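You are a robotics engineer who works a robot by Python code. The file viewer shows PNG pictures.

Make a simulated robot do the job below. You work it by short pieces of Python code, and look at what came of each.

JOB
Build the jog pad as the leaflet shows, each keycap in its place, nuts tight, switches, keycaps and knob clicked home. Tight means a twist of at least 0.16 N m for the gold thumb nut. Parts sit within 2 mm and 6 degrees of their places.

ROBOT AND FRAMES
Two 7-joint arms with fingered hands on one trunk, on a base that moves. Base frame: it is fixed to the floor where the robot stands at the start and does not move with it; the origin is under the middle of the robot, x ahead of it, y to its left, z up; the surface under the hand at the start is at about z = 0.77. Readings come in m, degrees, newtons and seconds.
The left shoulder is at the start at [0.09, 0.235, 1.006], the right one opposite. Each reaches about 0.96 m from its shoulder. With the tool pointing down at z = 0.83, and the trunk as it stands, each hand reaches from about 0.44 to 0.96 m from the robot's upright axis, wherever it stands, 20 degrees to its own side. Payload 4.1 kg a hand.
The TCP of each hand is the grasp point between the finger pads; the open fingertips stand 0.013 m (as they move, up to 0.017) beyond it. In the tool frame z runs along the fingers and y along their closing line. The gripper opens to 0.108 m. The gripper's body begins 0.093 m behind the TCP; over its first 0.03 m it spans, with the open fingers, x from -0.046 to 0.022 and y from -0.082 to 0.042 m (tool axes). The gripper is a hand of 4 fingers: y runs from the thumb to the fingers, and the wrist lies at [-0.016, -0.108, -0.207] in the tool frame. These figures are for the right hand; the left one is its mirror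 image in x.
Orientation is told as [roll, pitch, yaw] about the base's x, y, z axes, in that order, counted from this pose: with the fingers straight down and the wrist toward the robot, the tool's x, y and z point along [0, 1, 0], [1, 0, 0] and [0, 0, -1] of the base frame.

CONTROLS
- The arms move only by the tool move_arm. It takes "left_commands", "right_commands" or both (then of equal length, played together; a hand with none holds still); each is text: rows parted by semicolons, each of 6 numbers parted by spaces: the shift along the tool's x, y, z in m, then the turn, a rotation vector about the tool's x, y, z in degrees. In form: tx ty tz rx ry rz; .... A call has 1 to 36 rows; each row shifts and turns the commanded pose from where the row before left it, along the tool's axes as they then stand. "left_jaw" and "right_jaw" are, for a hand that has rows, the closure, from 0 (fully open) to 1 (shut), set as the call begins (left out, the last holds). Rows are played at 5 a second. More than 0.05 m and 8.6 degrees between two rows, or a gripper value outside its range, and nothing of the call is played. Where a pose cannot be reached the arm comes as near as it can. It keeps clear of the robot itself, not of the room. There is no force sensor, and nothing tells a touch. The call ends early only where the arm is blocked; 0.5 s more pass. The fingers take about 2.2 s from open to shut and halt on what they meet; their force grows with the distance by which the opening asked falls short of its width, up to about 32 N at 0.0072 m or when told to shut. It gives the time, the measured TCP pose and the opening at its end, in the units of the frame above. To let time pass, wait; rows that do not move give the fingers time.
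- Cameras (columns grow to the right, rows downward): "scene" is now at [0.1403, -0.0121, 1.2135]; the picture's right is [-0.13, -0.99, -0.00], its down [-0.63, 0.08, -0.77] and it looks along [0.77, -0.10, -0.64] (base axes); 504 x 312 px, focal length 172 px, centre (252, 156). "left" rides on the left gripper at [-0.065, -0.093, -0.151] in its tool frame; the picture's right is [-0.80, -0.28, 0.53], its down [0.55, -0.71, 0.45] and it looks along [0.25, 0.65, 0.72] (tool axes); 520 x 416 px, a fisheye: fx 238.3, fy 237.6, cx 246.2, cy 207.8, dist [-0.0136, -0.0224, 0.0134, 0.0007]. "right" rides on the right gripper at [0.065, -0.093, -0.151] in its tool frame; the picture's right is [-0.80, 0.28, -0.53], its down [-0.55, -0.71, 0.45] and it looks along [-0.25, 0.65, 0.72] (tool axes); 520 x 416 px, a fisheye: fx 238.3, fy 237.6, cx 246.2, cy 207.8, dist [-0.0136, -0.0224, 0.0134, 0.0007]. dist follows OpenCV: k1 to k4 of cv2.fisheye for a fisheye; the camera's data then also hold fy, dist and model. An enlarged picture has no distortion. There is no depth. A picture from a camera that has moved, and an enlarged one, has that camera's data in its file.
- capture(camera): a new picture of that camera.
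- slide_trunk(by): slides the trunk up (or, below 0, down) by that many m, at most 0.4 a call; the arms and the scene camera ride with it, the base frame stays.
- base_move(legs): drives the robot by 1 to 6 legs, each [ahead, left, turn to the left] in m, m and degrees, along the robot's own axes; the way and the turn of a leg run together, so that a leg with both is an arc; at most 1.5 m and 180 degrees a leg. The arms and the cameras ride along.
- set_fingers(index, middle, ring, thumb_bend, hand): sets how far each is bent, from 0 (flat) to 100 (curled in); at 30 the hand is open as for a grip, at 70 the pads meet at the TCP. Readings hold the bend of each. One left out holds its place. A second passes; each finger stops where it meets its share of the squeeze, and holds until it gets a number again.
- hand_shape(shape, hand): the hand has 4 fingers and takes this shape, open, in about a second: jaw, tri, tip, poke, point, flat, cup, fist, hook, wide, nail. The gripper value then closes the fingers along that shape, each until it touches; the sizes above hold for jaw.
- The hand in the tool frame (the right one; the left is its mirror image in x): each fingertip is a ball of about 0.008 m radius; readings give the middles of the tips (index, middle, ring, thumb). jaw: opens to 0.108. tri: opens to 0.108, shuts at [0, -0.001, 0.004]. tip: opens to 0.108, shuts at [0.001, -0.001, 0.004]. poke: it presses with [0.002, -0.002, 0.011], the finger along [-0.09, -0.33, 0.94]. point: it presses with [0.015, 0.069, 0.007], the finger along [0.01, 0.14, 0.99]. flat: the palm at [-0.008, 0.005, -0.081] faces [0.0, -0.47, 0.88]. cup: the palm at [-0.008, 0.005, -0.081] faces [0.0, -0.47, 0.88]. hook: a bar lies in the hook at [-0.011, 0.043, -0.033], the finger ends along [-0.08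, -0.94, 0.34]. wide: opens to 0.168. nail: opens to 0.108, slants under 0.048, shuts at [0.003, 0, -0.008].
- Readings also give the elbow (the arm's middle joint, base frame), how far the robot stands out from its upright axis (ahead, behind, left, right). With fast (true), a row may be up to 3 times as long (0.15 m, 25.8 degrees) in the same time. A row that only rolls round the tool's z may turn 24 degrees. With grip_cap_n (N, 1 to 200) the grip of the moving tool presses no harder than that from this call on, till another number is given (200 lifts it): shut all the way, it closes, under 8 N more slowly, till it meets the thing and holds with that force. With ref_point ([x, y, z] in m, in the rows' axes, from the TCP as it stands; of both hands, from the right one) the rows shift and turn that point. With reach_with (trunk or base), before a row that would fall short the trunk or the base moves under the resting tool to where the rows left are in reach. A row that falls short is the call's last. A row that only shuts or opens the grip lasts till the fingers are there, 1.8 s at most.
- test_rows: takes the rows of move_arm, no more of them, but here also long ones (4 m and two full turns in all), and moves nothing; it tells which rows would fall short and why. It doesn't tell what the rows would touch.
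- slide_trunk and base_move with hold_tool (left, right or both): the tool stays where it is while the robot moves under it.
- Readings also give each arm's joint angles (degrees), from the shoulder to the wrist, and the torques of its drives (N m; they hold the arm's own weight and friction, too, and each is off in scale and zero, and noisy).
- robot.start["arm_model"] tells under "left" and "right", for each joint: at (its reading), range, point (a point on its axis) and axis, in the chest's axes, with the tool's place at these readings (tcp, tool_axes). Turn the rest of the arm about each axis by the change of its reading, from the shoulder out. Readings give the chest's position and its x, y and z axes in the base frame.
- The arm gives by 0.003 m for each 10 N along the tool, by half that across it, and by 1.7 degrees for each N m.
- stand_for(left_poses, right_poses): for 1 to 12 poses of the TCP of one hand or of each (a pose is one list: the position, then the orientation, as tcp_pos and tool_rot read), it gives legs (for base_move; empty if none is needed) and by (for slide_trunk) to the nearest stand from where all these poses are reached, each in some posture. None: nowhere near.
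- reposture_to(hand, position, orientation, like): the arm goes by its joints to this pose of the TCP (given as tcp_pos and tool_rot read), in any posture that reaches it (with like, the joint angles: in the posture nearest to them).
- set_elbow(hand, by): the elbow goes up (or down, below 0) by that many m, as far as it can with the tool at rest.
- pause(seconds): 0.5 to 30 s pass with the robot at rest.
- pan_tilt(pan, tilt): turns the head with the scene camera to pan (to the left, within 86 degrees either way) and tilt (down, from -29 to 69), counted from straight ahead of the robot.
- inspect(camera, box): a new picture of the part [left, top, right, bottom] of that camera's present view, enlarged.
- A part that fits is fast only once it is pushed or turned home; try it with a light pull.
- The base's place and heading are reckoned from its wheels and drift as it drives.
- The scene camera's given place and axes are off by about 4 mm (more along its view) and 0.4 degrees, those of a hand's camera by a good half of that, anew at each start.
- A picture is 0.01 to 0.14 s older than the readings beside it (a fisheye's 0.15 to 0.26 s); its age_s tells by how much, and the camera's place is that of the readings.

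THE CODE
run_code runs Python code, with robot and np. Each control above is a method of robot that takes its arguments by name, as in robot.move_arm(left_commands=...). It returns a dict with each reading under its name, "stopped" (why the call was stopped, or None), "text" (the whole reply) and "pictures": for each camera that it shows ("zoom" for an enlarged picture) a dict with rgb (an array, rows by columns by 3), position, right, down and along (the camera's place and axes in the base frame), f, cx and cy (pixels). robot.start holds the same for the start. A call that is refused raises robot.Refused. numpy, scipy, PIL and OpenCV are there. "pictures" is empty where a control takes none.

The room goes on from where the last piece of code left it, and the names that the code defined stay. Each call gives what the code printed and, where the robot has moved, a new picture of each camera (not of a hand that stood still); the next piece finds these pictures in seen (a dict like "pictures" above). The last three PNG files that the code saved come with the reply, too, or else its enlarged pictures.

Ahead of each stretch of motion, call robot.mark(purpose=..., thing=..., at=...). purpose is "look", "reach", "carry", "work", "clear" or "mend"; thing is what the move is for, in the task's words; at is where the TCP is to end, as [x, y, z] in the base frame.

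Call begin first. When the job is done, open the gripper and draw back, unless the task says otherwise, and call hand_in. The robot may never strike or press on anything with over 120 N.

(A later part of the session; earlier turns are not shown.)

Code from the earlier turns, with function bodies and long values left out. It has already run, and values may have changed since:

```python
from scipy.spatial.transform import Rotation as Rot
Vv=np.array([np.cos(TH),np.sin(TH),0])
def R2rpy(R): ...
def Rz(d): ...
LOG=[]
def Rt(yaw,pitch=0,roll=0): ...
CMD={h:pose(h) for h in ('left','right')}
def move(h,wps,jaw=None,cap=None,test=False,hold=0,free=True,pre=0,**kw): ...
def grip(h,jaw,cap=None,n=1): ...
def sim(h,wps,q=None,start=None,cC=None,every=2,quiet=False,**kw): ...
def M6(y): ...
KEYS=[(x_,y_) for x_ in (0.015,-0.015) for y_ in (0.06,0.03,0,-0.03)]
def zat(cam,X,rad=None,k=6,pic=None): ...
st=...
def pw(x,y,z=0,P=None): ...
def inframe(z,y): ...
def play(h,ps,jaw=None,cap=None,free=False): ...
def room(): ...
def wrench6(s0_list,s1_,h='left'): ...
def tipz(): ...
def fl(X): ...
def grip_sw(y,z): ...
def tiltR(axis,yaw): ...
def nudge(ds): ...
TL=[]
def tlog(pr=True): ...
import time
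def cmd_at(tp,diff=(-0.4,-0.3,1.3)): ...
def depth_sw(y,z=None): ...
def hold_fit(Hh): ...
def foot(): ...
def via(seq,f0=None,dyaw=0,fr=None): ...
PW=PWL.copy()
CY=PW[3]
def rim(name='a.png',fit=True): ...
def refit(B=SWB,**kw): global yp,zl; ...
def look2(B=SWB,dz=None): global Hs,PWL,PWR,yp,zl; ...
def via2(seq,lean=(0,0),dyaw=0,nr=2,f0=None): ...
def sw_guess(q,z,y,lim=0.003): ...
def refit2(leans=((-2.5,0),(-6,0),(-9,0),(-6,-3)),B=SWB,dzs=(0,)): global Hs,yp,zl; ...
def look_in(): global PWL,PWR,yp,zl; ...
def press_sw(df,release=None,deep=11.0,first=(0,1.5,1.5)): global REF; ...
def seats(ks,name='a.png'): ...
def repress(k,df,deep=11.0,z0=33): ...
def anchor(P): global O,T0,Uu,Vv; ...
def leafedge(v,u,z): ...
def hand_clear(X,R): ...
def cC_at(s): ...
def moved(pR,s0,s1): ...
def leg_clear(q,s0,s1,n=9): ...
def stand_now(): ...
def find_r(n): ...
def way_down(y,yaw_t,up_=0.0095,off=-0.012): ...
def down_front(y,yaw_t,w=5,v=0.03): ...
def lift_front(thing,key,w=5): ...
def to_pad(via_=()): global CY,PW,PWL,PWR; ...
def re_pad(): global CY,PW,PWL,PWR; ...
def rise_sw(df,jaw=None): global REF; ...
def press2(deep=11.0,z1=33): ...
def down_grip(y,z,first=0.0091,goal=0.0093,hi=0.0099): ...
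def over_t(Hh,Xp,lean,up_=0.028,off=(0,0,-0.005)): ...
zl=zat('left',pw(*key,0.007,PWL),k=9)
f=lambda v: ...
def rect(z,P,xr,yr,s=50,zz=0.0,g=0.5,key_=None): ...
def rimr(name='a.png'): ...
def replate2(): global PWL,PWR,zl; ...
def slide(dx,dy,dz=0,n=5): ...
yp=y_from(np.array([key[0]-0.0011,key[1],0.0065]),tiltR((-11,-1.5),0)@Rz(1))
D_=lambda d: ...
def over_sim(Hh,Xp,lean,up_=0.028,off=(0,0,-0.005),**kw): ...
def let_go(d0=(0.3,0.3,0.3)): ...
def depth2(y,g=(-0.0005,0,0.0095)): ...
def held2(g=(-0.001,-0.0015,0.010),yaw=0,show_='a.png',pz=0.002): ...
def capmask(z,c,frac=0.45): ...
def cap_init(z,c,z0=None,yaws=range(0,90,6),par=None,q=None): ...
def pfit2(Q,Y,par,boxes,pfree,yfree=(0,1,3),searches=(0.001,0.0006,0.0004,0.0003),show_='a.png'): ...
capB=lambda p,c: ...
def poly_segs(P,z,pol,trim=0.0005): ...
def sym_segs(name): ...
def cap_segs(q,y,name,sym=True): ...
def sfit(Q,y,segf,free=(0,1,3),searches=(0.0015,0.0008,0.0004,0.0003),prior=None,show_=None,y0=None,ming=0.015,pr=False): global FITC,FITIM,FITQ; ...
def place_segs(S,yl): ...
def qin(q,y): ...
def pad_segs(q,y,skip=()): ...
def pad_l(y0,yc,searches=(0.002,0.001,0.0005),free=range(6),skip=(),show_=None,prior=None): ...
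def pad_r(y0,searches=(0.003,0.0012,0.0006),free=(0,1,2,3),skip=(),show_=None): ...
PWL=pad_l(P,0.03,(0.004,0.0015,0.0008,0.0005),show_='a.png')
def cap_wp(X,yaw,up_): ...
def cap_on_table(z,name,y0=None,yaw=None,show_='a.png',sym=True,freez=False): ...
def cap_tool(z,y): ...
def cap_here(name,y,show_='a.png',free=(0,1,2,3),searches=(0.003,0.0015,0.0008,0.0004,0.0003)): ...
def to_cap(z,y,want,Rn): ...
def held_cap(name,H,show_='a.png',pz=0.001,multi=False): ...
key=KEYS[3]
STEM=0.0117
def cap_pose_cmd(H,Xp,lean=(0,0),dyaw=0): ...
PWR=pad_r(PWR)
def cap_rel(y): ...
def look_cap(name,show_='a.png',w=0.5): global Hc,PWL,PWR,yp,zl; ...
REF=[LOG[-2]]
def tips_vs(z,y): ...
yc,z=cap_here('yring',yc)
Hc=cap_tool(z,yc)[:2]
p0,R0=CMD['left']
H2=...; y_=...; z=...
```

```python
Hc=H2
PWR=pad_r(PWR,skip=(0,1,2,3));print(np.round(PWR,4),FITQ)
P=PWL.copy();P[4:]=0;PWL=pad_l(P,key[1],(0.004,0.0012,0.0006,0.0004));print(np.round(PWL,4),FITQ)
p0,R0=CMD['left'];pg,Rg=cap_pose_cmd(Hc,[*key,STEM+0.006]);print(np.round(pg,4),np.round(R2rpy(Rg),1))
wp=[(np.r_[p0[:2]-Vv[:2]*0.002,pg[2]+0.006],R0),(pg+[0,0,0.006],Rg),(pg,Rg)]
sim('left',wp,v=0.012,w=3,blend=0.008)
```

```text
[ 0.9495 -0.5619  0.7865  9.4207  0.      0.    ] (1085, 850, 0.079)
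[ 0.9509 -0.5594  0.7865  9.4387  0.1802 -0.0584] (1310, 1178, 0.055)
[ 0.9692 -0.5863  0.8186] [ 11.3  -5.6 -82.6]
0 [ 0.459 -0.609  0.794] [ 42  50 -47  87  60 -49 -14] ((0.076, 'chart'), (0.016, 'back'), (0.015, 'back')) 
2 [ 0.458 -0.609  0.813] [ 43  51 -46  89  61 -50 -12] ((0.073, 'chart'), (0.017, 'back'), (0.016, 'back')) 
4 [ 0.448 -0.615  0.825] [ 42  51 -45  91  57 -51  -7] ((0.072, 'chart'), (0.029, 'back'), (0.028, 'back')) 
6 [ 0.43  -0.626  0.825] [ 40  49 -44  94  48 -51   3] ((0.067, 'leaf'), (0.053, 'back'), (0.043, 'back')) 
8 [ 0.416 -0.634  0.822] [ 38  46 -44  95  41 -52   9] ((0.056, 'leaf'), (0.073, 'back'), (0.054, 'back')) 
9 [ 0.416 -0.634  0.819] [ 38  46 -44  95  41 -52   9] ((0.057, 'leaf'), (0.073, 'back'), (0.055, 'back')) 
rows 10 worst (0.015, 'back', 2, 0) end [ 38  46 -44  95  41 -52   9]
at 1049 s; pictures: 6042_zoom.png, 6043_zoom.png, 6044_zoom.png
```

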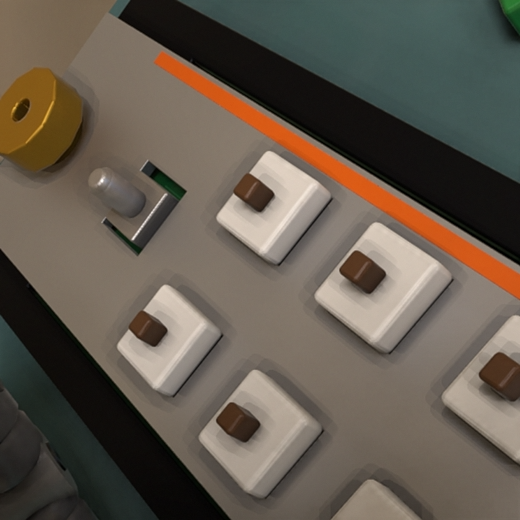

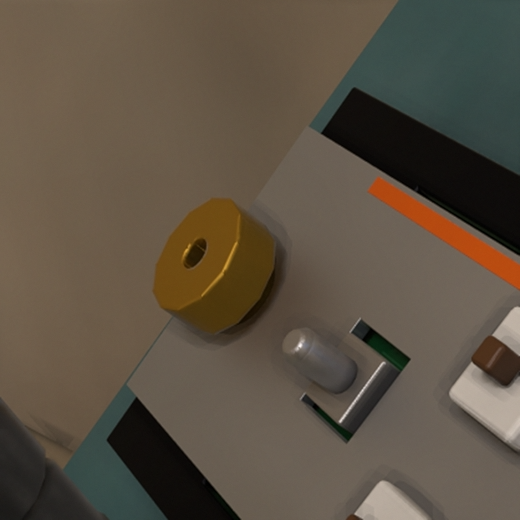

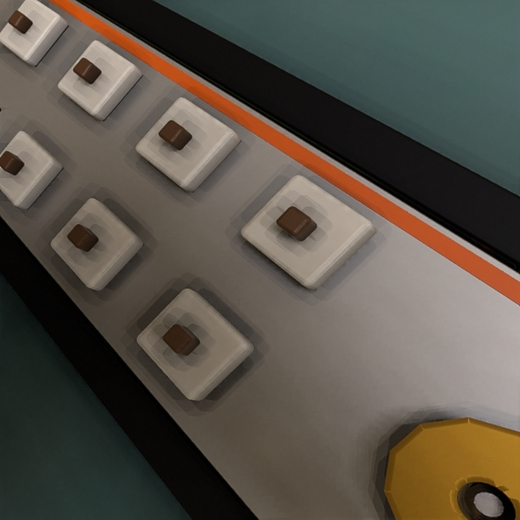

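```python
move('left',wp,v=0.012,w=3,blend=0.008,free=False);REF=[LOG[-1]];time.sleep(0.4)
look_cap('yring')
```

```text
t 1051.1 stopped None base [0.2734, -0.2359, -45.9] chest [0.2778, -0.2425, 1.1975]
left [0.9709, -0.5854, 0.8188] vu [ 0.4173 -0.6338  0.8188] [11.4, -5.5, -82.6] w 0.0143 q [37.7, 46.7, -44.1, 94.9, 41.6, -50.5, 9.1]
  rows 10 err mm [1.7 0.9 0.2] deg [ 0.16 -0.09 -0.01] [63.0, 97.0, 99.0, 66.0]
  CAP [2.22 0.66 7.75] yaw -2.1 axis [0.4 3.2] | mono [2.14 0.75 7.87] (74, 63, 0.031) right dx,dy [ 0.05 -0.15] (83, 67, 0.077) dz -0.24 top in tool [-0.1 -0.2  3.1] pad (1004, 936, 0.041)
  F [0. 0. 0.] tips [[15.9, -44.5, 29.4], [18.7, -14.1, 27.9]]
  tool in plate [ 16.74 -28.7   32.43] cmd [ 14.46 -29.21  30.63] diff [2.28 0.51 1.8 ] PWL [-0.05 -0.7  -1.68] [ 9.33 -0.01 -0.05]
at 1051 s; pictures: scene, left, a.png
```

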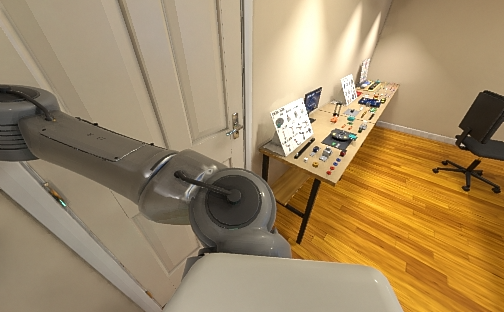

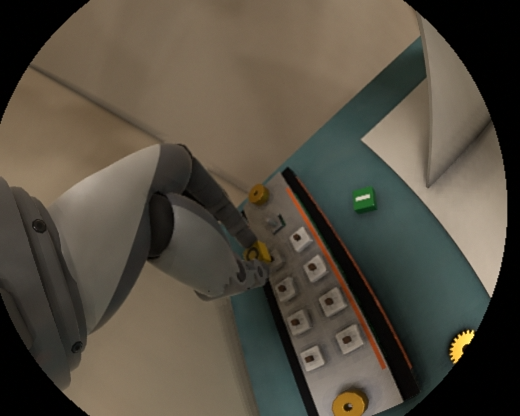

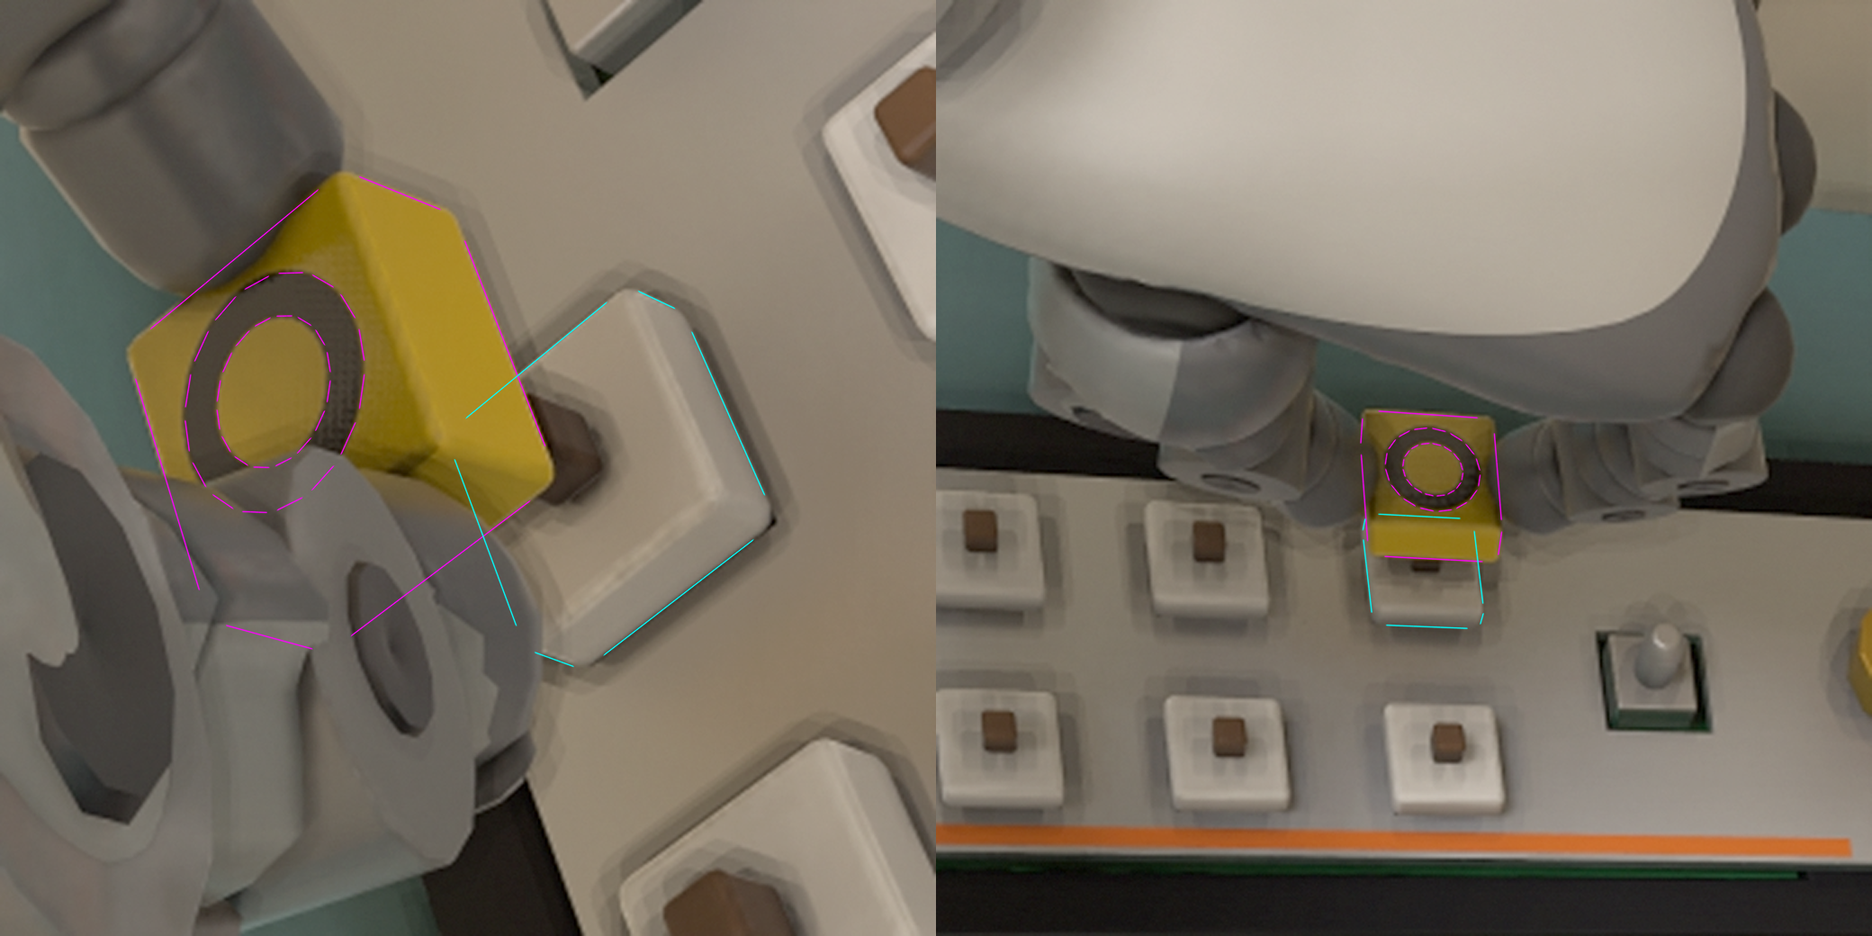

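```python
def cap_to(seq,lean=(0,0),dyaw=0,nr=2,turn=True,**kw):
    """underside centre of the held cap along seq (mm from the stem's top), squaring it in the first nr rows"""
    t=TL[-1];Mm=Rz(CY);p0,R0=CMD['left'];y=t['yp'];Xf=p0+Mm@(y[:3]-t['tp']);f0=cap_rel(y);ps=[]
    Mg=tiltR(lean,0)@Rz(90*round(y[3]/90)+dyaw);rv=Mm@Rot.from_matrix(Mg@M6(y).T).as_rotvec()*(1 if turn else 0)
    for i,d in enumerate(seq): D=Rot.from_rotvec(rv*min(1,(i+1)/nr)).as_matrix();ps.append((Xf+D@(p0-Xf)+Mm@(np.array(d)-f0)/1000,D@R0))
    return play('left',ps,**kw)
cap_to([(1.2,0.4,5.5),(0.3,0.1,3.5),(0,0,2),(0,0,1.2)],nr=3);time.sleep(0.4);look_cap('yring')
```

```text
t 1052.2 stopped None base [0.2734, -0.2359, -45.9] chest [0.2777, -0.2426, 1.1975]
left [0.9684, -0.5875, 0.8114] vu [ 0.4146 -0.6356  0.8114] [11.5, -2.3, -80.6] w 0.0143 q [39.1, 45.2, -45.2, 93.7, 40.2, -54.5, 11.4]
  rows 4 err mm [ 1.2  0.5 -0.7] deg [ 0.09  0.1  -0.06] [63.0, 97.0, 99.0, 66.0]
  CAP [-1.04 -0.63  1.16] yaw -0.2 axis [0.2 0.4] | mono [-1.07 -0.59  1.21] (74, 63, 0.022) right dx,dy [ 0.1  -0.06] (83, 71, 0.086) dz -0.11 top in tool [-0.1 -0.3  3.1] pad (926, 808, 0.055)
  F [ 0.4 -0.   1. ] tips [[13.2, -46.4, 21.9], [14.9, -15.8, 22.1]]
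  tool in plate [ 13.45 -30.72  25.8 ] cmd [ 12.15 -30.63  24.09] diff [ 1.3  -0.09  1.71] PWL [ 0.51  0.51 -1.34] [ 9.33 -0.02  0.01]
at 1052 s; pictures: scene, left, a.png
```

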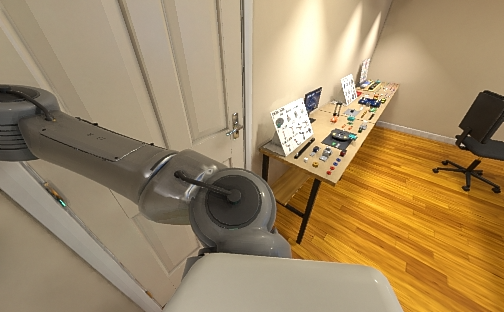

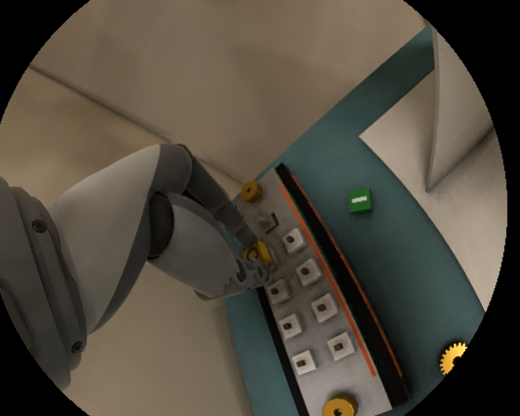

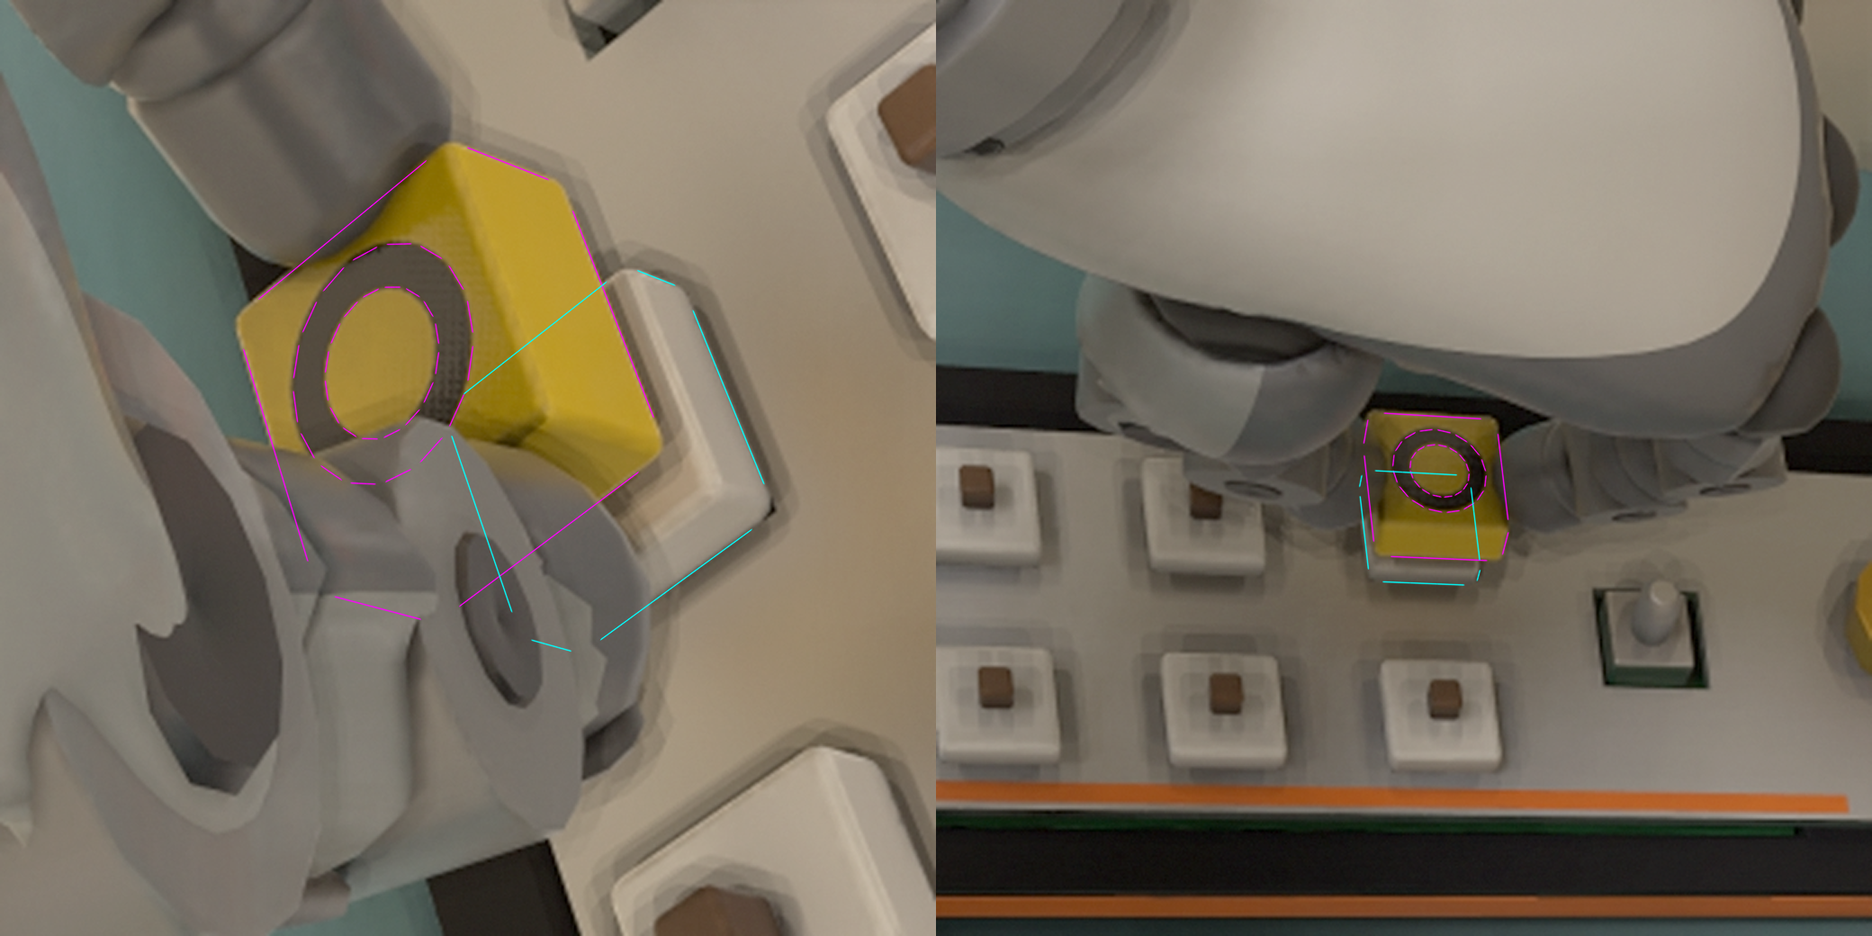

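```python
cap_to([(-0.7,-0.42,1.0),(-0.4,-0.25,0.8),(-0.2,-0.12,0.6),(-0.15,-0.1,0.5)],turn=False);time.sleep(0.4);look_cap('yring')
```

```text
t 1053.1 stopped None base [0.2734, -0.2359, -45.9] chest [0.2778, -0.2425, 1.1975]
left [0.9696, -0.5872, 0.8118] vu [ 0.4158 -0.6354  0.8118] [11.5, -2.3, -80.6] w 0.0143 q [39.0, 45.2, -45.2, 93.6, 40.3, -54.3, 11.3]
  rows 4 err mm [1.7 0.2 0.4] deg [ 0.09  0.1  -0.06] [63.0, 97.0, 99.0, 66.0]
  CAP [ 0.06  0.27 -0.03] yaw -0.2 axis [0.2 0.4] | mono [-0.04  0.37  0.12] (74, 65, 0.02) right dx,dy [ 0.06 -0.16] (84, 68, 0.074) dz -0.30 top in tool [-0.  -0.2  3.2] pad (941, 827, 0.06)
  F [ 0.1 -0.   0.8] tips [[14.2, -45.4, 20.8], [15.9, -14.9, 21.0]]
  tool in plate [ 14.49 -29.76  24.7 ] cmd [ 13.04 -30.1   23.43] diff [1.45 0.33 1.27] PWL [ 1.97 -0.24 -1.82] [ 9.38 -0.04 -0.04]
at 1053 s; pictures: scene, a.png
```

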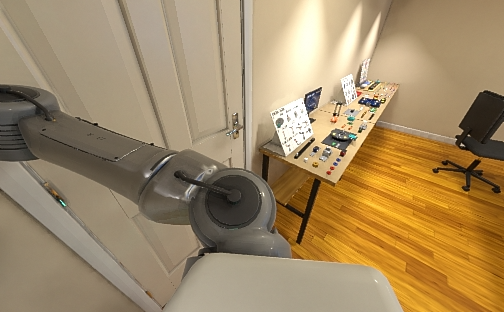

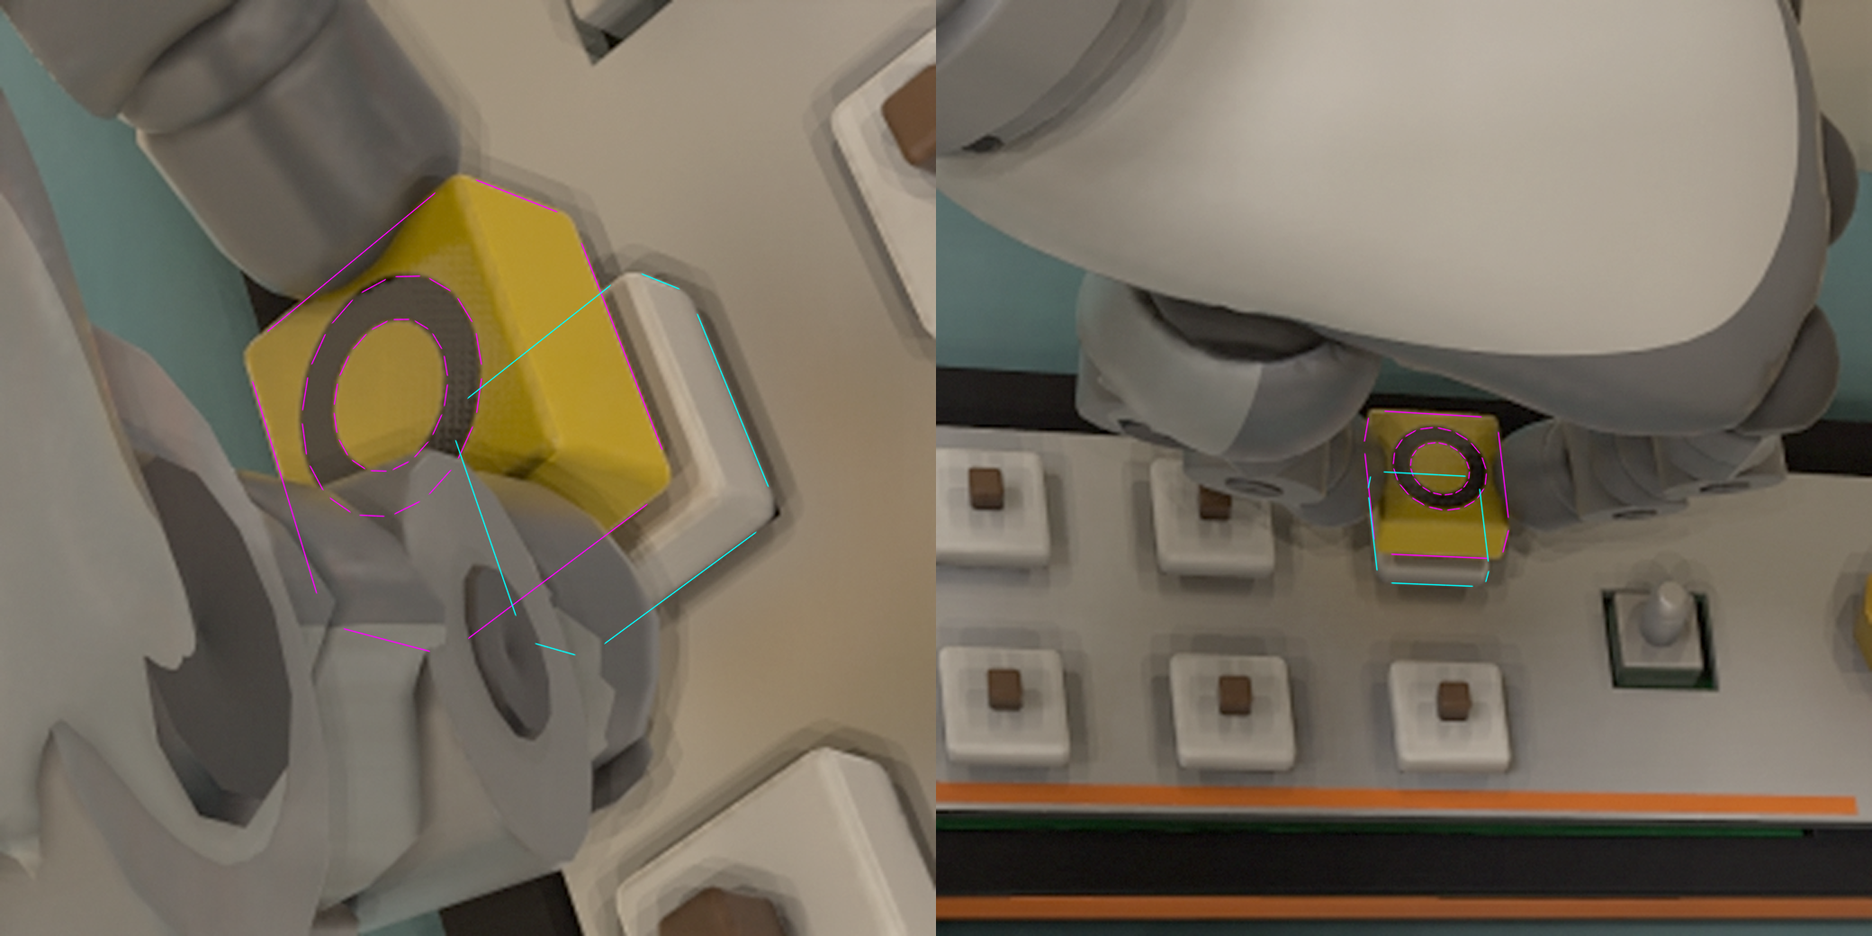

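```python
cap_to([(0.04,0.15,-0.4),(0.02,0.1,-0.9),(0.0,0.1,-1.5)],turn=False);time.sleep(0.4);look_cap('yring')
```

```text
t 1053.8 stopped None base [0.2734, -0.2359, -45.9] chest [0.2777, -0.2426, 1.1975]
left [0.97, -0.5874, 0.8106] vu [ 0.4162 -0.6357  0.8106] [11.5, -2.3, -80.6] w 0.0143 q [39.0, 45.1, -45.2, 93.4, 40.2, -54.2, 11.3]
  rows 3 err mm [2.1 0.1 0.6] deg [ 0.09  0.1  -0.06] [63.0, 97.0, 99.0, 66.0]
  CAP [ 0.12  0.04 -0.48] yaw -0.3 axis [0.3 0.6] | mono [ 0.01  0.15 -0.31] (74, 65, 0.022) right dx,dy [ 0.02 -0.17] (83, 71, 0.084) dz -0.33 top in tool [-0.  -0.2  3.2] pad (907, 817, 0.05)
  F [0.7 1.3 1.9] tips [[14.2, -45.6, 20.4], [16.0, -15.1, 20.5]]
  tool in plate [ 14.54 -29.97  24.28] cmd [ 12.98 -30.27  21.96] diff [1.56 0.3  2.32] PWL [ 0.22 -0.3  -2.1 ] [ 9.36 -0.17 -0.06]
at 1054 s; pictures: scene, a.png
```

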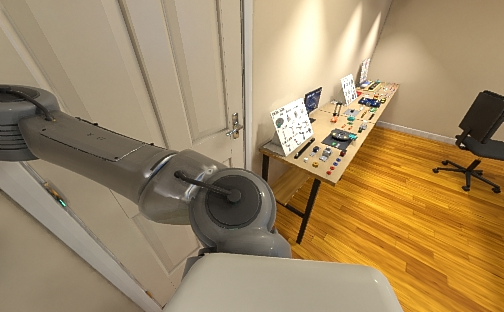

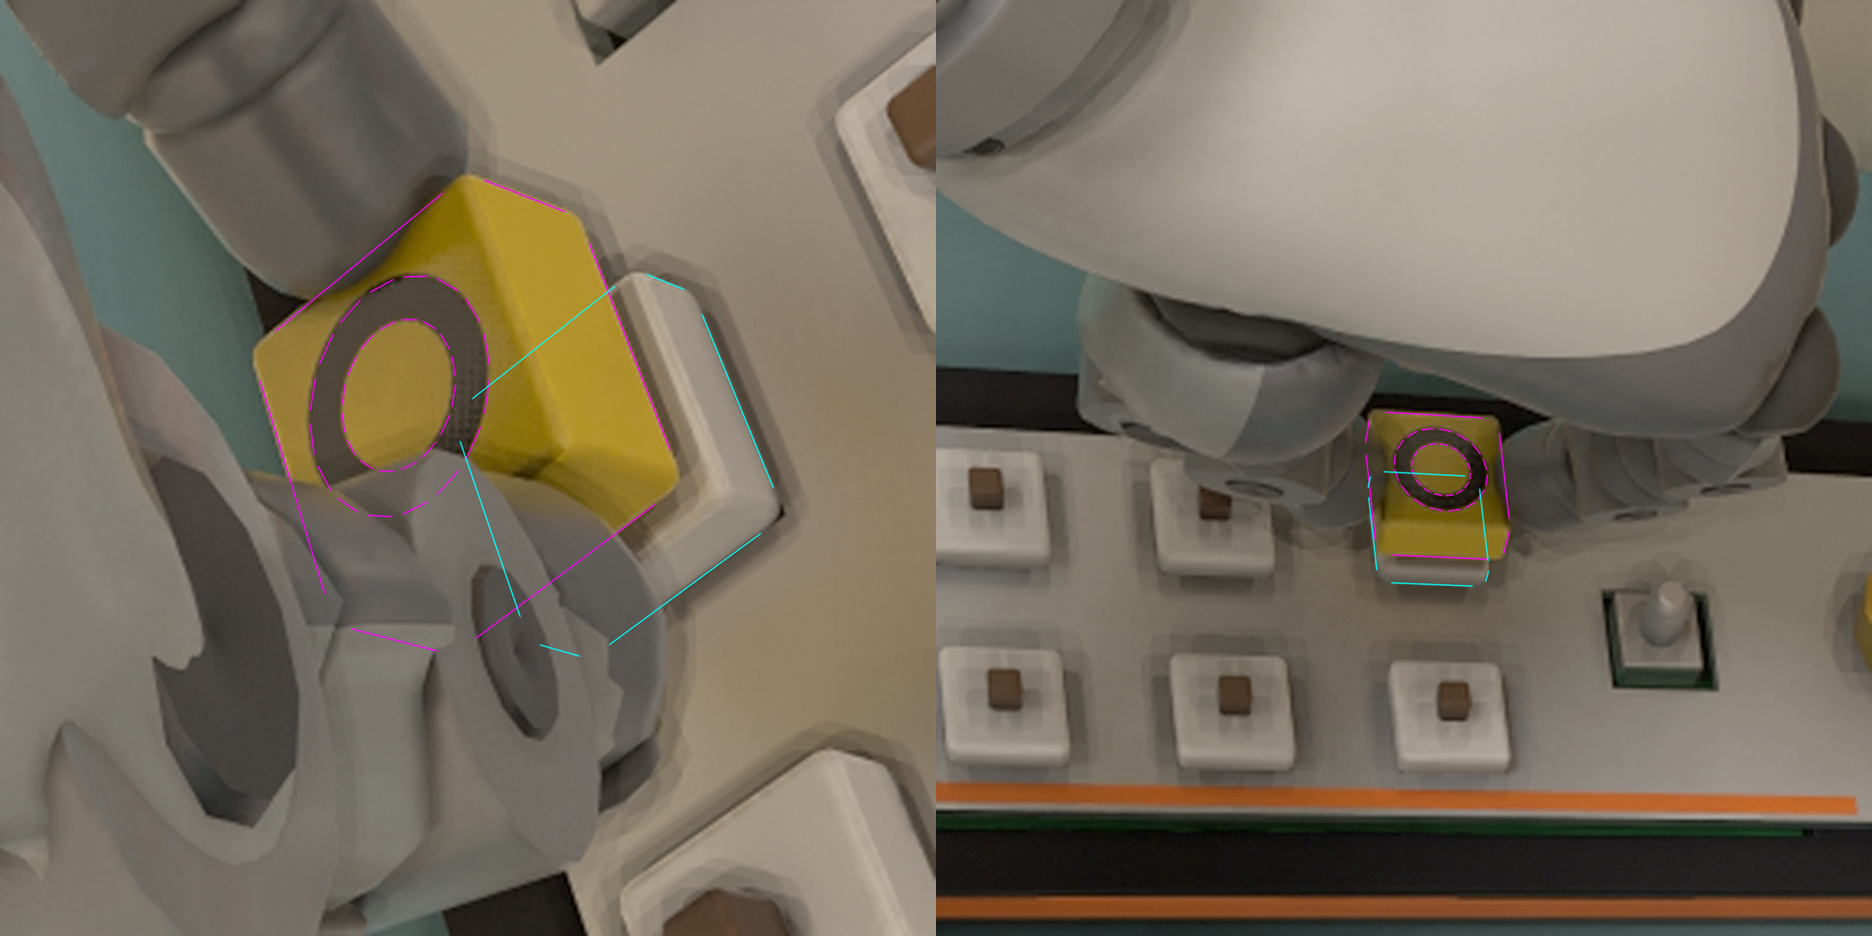

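```python
cap_to([(0.08,0.03,-1.0),(0.04,0.02,-1.5),(0.02,0.0,-2.0)],turn=False);time.sleep(0.4);look_cap('yring')
```

```text
t 1054.5 stopped None base [0.2734, -0.2359, -45.9] chest [0.2776, -0.2425, 1.1975]
left [0.9693, -0.587, 0.809] vu [ 0.4156 -0.6352  0.809 ] [11.6, -2.3, -80.6] w 0.0144 q [39.0, 45.0, -45.3, 93.2, 40.1, -54.1, 11.2]
  rows 3 err mm [1.5 0.6 0.6] deg [ 0.11 -0.   -0.06] [64.0, 97.0, 99.0, 66.0]
  CAP [ 0.02 -0.11 -2.03] yaw -0.2 axis [0.1 0.3] | mono [-0.06 -0.03 -1.91] (75, 67, 0.021) right dx,dy [ 0.04 -0.13] (83, 70, 0.077) dz -0.24 top in tool [-0.  -0.3  3.2] pad (916, 828, 0.053)
  F [-0.2  0.1  1.7] tips [[14.1, -45.9, 18.8], [15.9, -15.4, 19.0]]
  tool in plate [ 14.43 -30.23  22.69] cmd [ 12.88 -30.31  20.44] diff [1.54 0.07 2.26] PWL [-0.24 -0.2  -2.57] [ 9.3  -0.04 -0.02]
at 1055 s; pictures: scene, a.png
```

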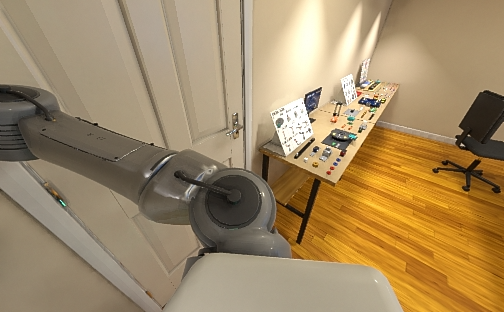

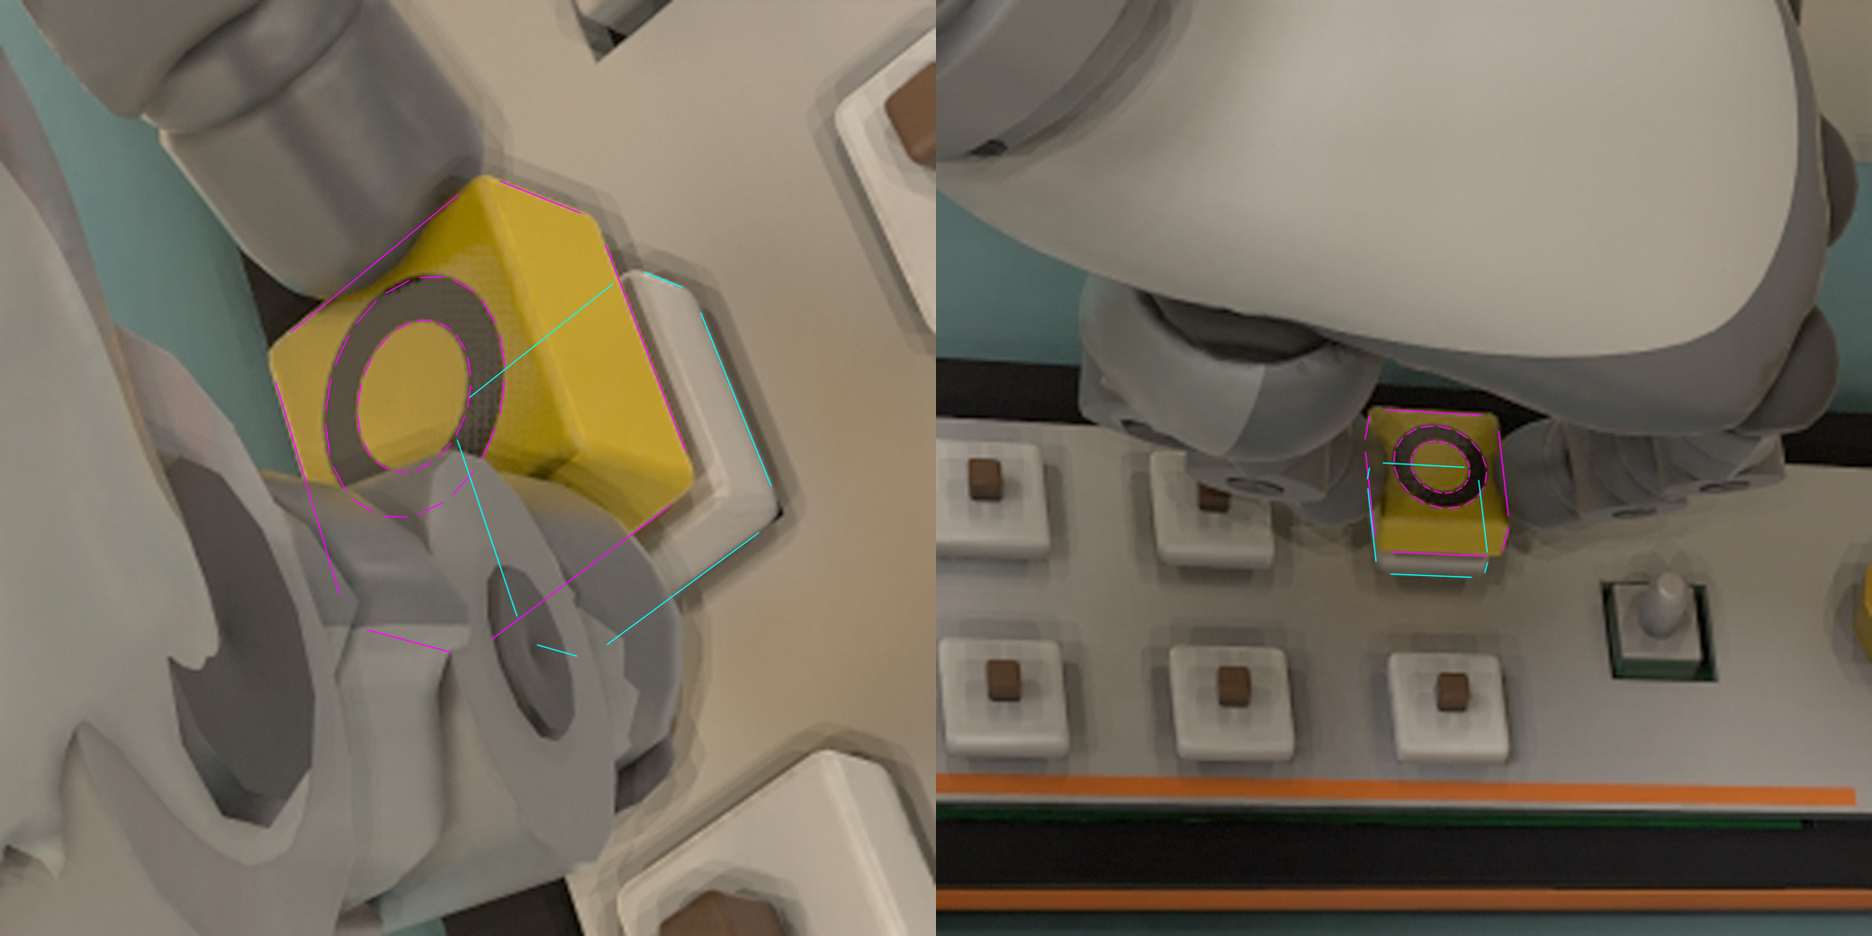

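```python
cap_to([(0.0,-0.05,-2.7),(0.0,0.0,-3.4),(0.0,0.0,-4.1),(0,0,-4.6)],turn=False);time.sleep(0.4);look_cap('yring')
```

```text
t 1055.8 stopped None base [0.2734, -0.2359, -45.9] chest [0.2771, -0.2416, 1.1961]
left [0.9688, -0.5885, 0.8079] vu [ 0.4149 -0.6366  0.8079] [11.6, -2.3, -80.6] w 0.0139 q [38.9, 44.9, -45.3, 93.0, 40.0, -53.9, 11.2]
  rows 4 err mm [ 1. -1.  2.] deg [ 0.11 -0.   -0.06] [64.0, 98.0, 99.0, 66.0]
  CAP [ 0.04  0.01 -2.52] yaw -0.3 axis [-0.7 -0.4] | mono [-0.    0.06 -2.45] (72, 65, 0.021) right dx,dy [ 0.1  -0.08] (84, 67, 0.081) dz -0.14 top in tool [ 0.1 -0.4  1.9] pad (933, 857, 0.057)
  F [-0.4  1.2  5.5] tips [[14.6, -45.6, 16.6], [14.9, -16.4, 17.0]]
  tool in plate [ 14.41 -30.35  20.91] cmd [ 12.86 -30.2   17.87] diff [ 1.55 -0.15  3.05] PWL [-0.01 -0.06 -1.18] [ 9.31  0.02 -0.07]
at 1056 s; pictures: scene, a.png
```

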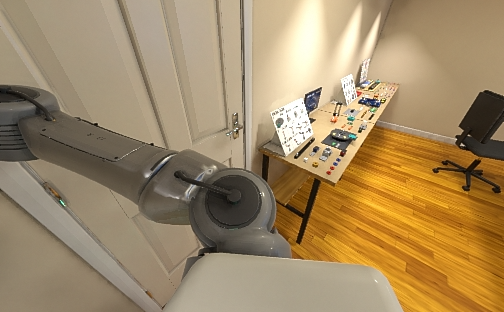

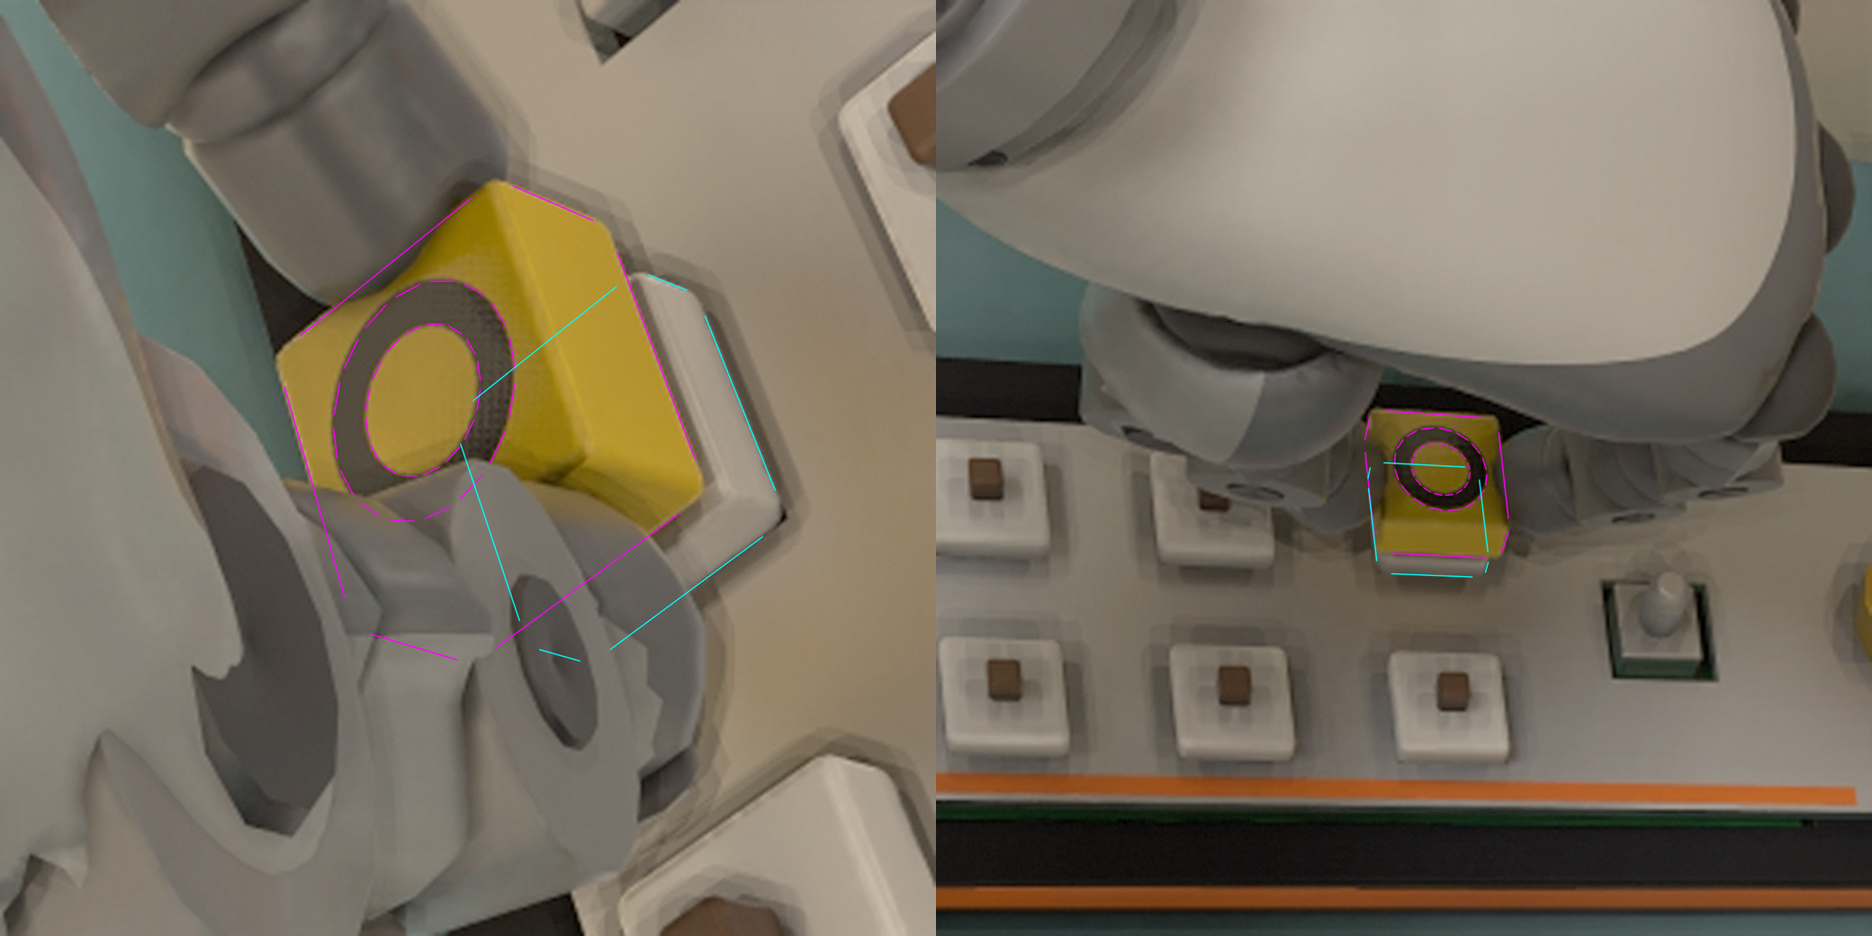

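```python
def cap_off(zt=37.0,jaw=0.80,dy=0.0):
    """let go of the cap and rise to the start of the press, turning upright on the way"""
    t=TL[-1];Mm=Rz(CY);p0,R0=CMD['left'];K=np.r_[key,0]*1000;df=t['tp']*1000-Mm.T@(p0-PW[:3])*1000;df[2]=1.3;Rv=Rt(CY-90)
    pg=cmd_at(K+[2.6,2.6,zt],df);rv=Rot.from_matrix(Rv@R0.T).as_rotvec();robot.mark(purpose='work',thing='keycap',at=fl(cmd_at(K+[2.6,2.6,17],df)))
    U=lambda d:Mm@np.array(d)/1000;p1=p0+U((0,dy,5))
    ps=[(p0+U((0,0,0.5)),R0),(p0+U((0,dy*0.5,1.5)),R0),(p1,R0)]
    for a,b in ((0.45,0.1),(0.85,0.5),(1,1)): ps.append((np.r_[(p1+(pg-p1)*b)[:2],p1[2]+(pg[2]-p1[2])*a],Rot.from_rotvec(rv*b).as_matrix()@R0))
    play('left',ps,jaw=jaw,cap=5);return df
def see_cap(name,k=None,z0=-0.0025,show_='a.png'):
    """a cap that stands on its stem, by both cameras"""
    global PWL,PWR,zl,yp
    k=KEYS.index(key) if k is None else k;kk=KEYS[k];P=PWL.copy();P[4:]=0;PWL=pad_l(P,kk[1],(0.004,0.0012,0.0006,0.0004),skip=(k,));PWR=pad_r(PWR,(0.002,0.001,0.0005),skip=(k,))
    zl=zat('left',pw(*kk,0.012,PWL),k=9);zr=zat('right',pw(*kk,0.012,PWR),k=12);Q=[inframe(zl,PWL),inframe(zr,PWR)];sf=lambda q,y:cap_segs(q,y,name)
    y=np.array([*kk,STEM+z0,0,0,0]);y=sfit(Q,y,sf,free=(2,),searches=(0.002,0.001));y=sfit(Q,y,sf,free=range(6),prior=[.001,.001,.002,5,4,4],searches=(0.0008,0.0005,0.0003),show_=show_);yp=y
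    print('  cap',k,np.round((y[:3]-[*kk,STEM])*1000,2),'yaw %.1f'%y[3],'axis',np.round(np.degrees(M6(y)[:2,2]),1),FITQ);tlog();return y
df=cap_off();time.sleep(0.3);see_cap('yring');print(df,tipz())
```

```text
t 1058.3 stopped None base [0.2734, -0.2359, -45.9] chest [0.279, -0.2415, 1.196]
left [0.9721, -0.5836, 0.824] vu [ 0.4187 -0.6321  0.824 ] [0.0, 0.1, -80.5] w 0.0192 q [42.6, 46.9, -42.8, 89.1, 58.9, -56.3, 5.2]
  rows 6 err mm [1.7 0.5 0.3] deg [0.1  0.02 0.06] [61.0, 94.0, 95.0, 62.0]
  cap 3 [ 0.15 -0.18 -2.56] yaw -0.8 axis [-0.2  0.3] (192, 180, 0.037)
  tool in plate [ 18.65 -27.44  36.05] cmd [ 16.05 -27.25  35.7 ] diff [ 2.6  -0.2   0.35] PWL [-0.84  1.46  0.32] [ 9.24  0.41 -0.08]
[ 1.5513 -0.1506  1.3   ] [[ 19.6 -45.8  31.3]
 [ 19.7  -8.7  33.4]]
at 1058 s; pictures: scene, left, a.png
```

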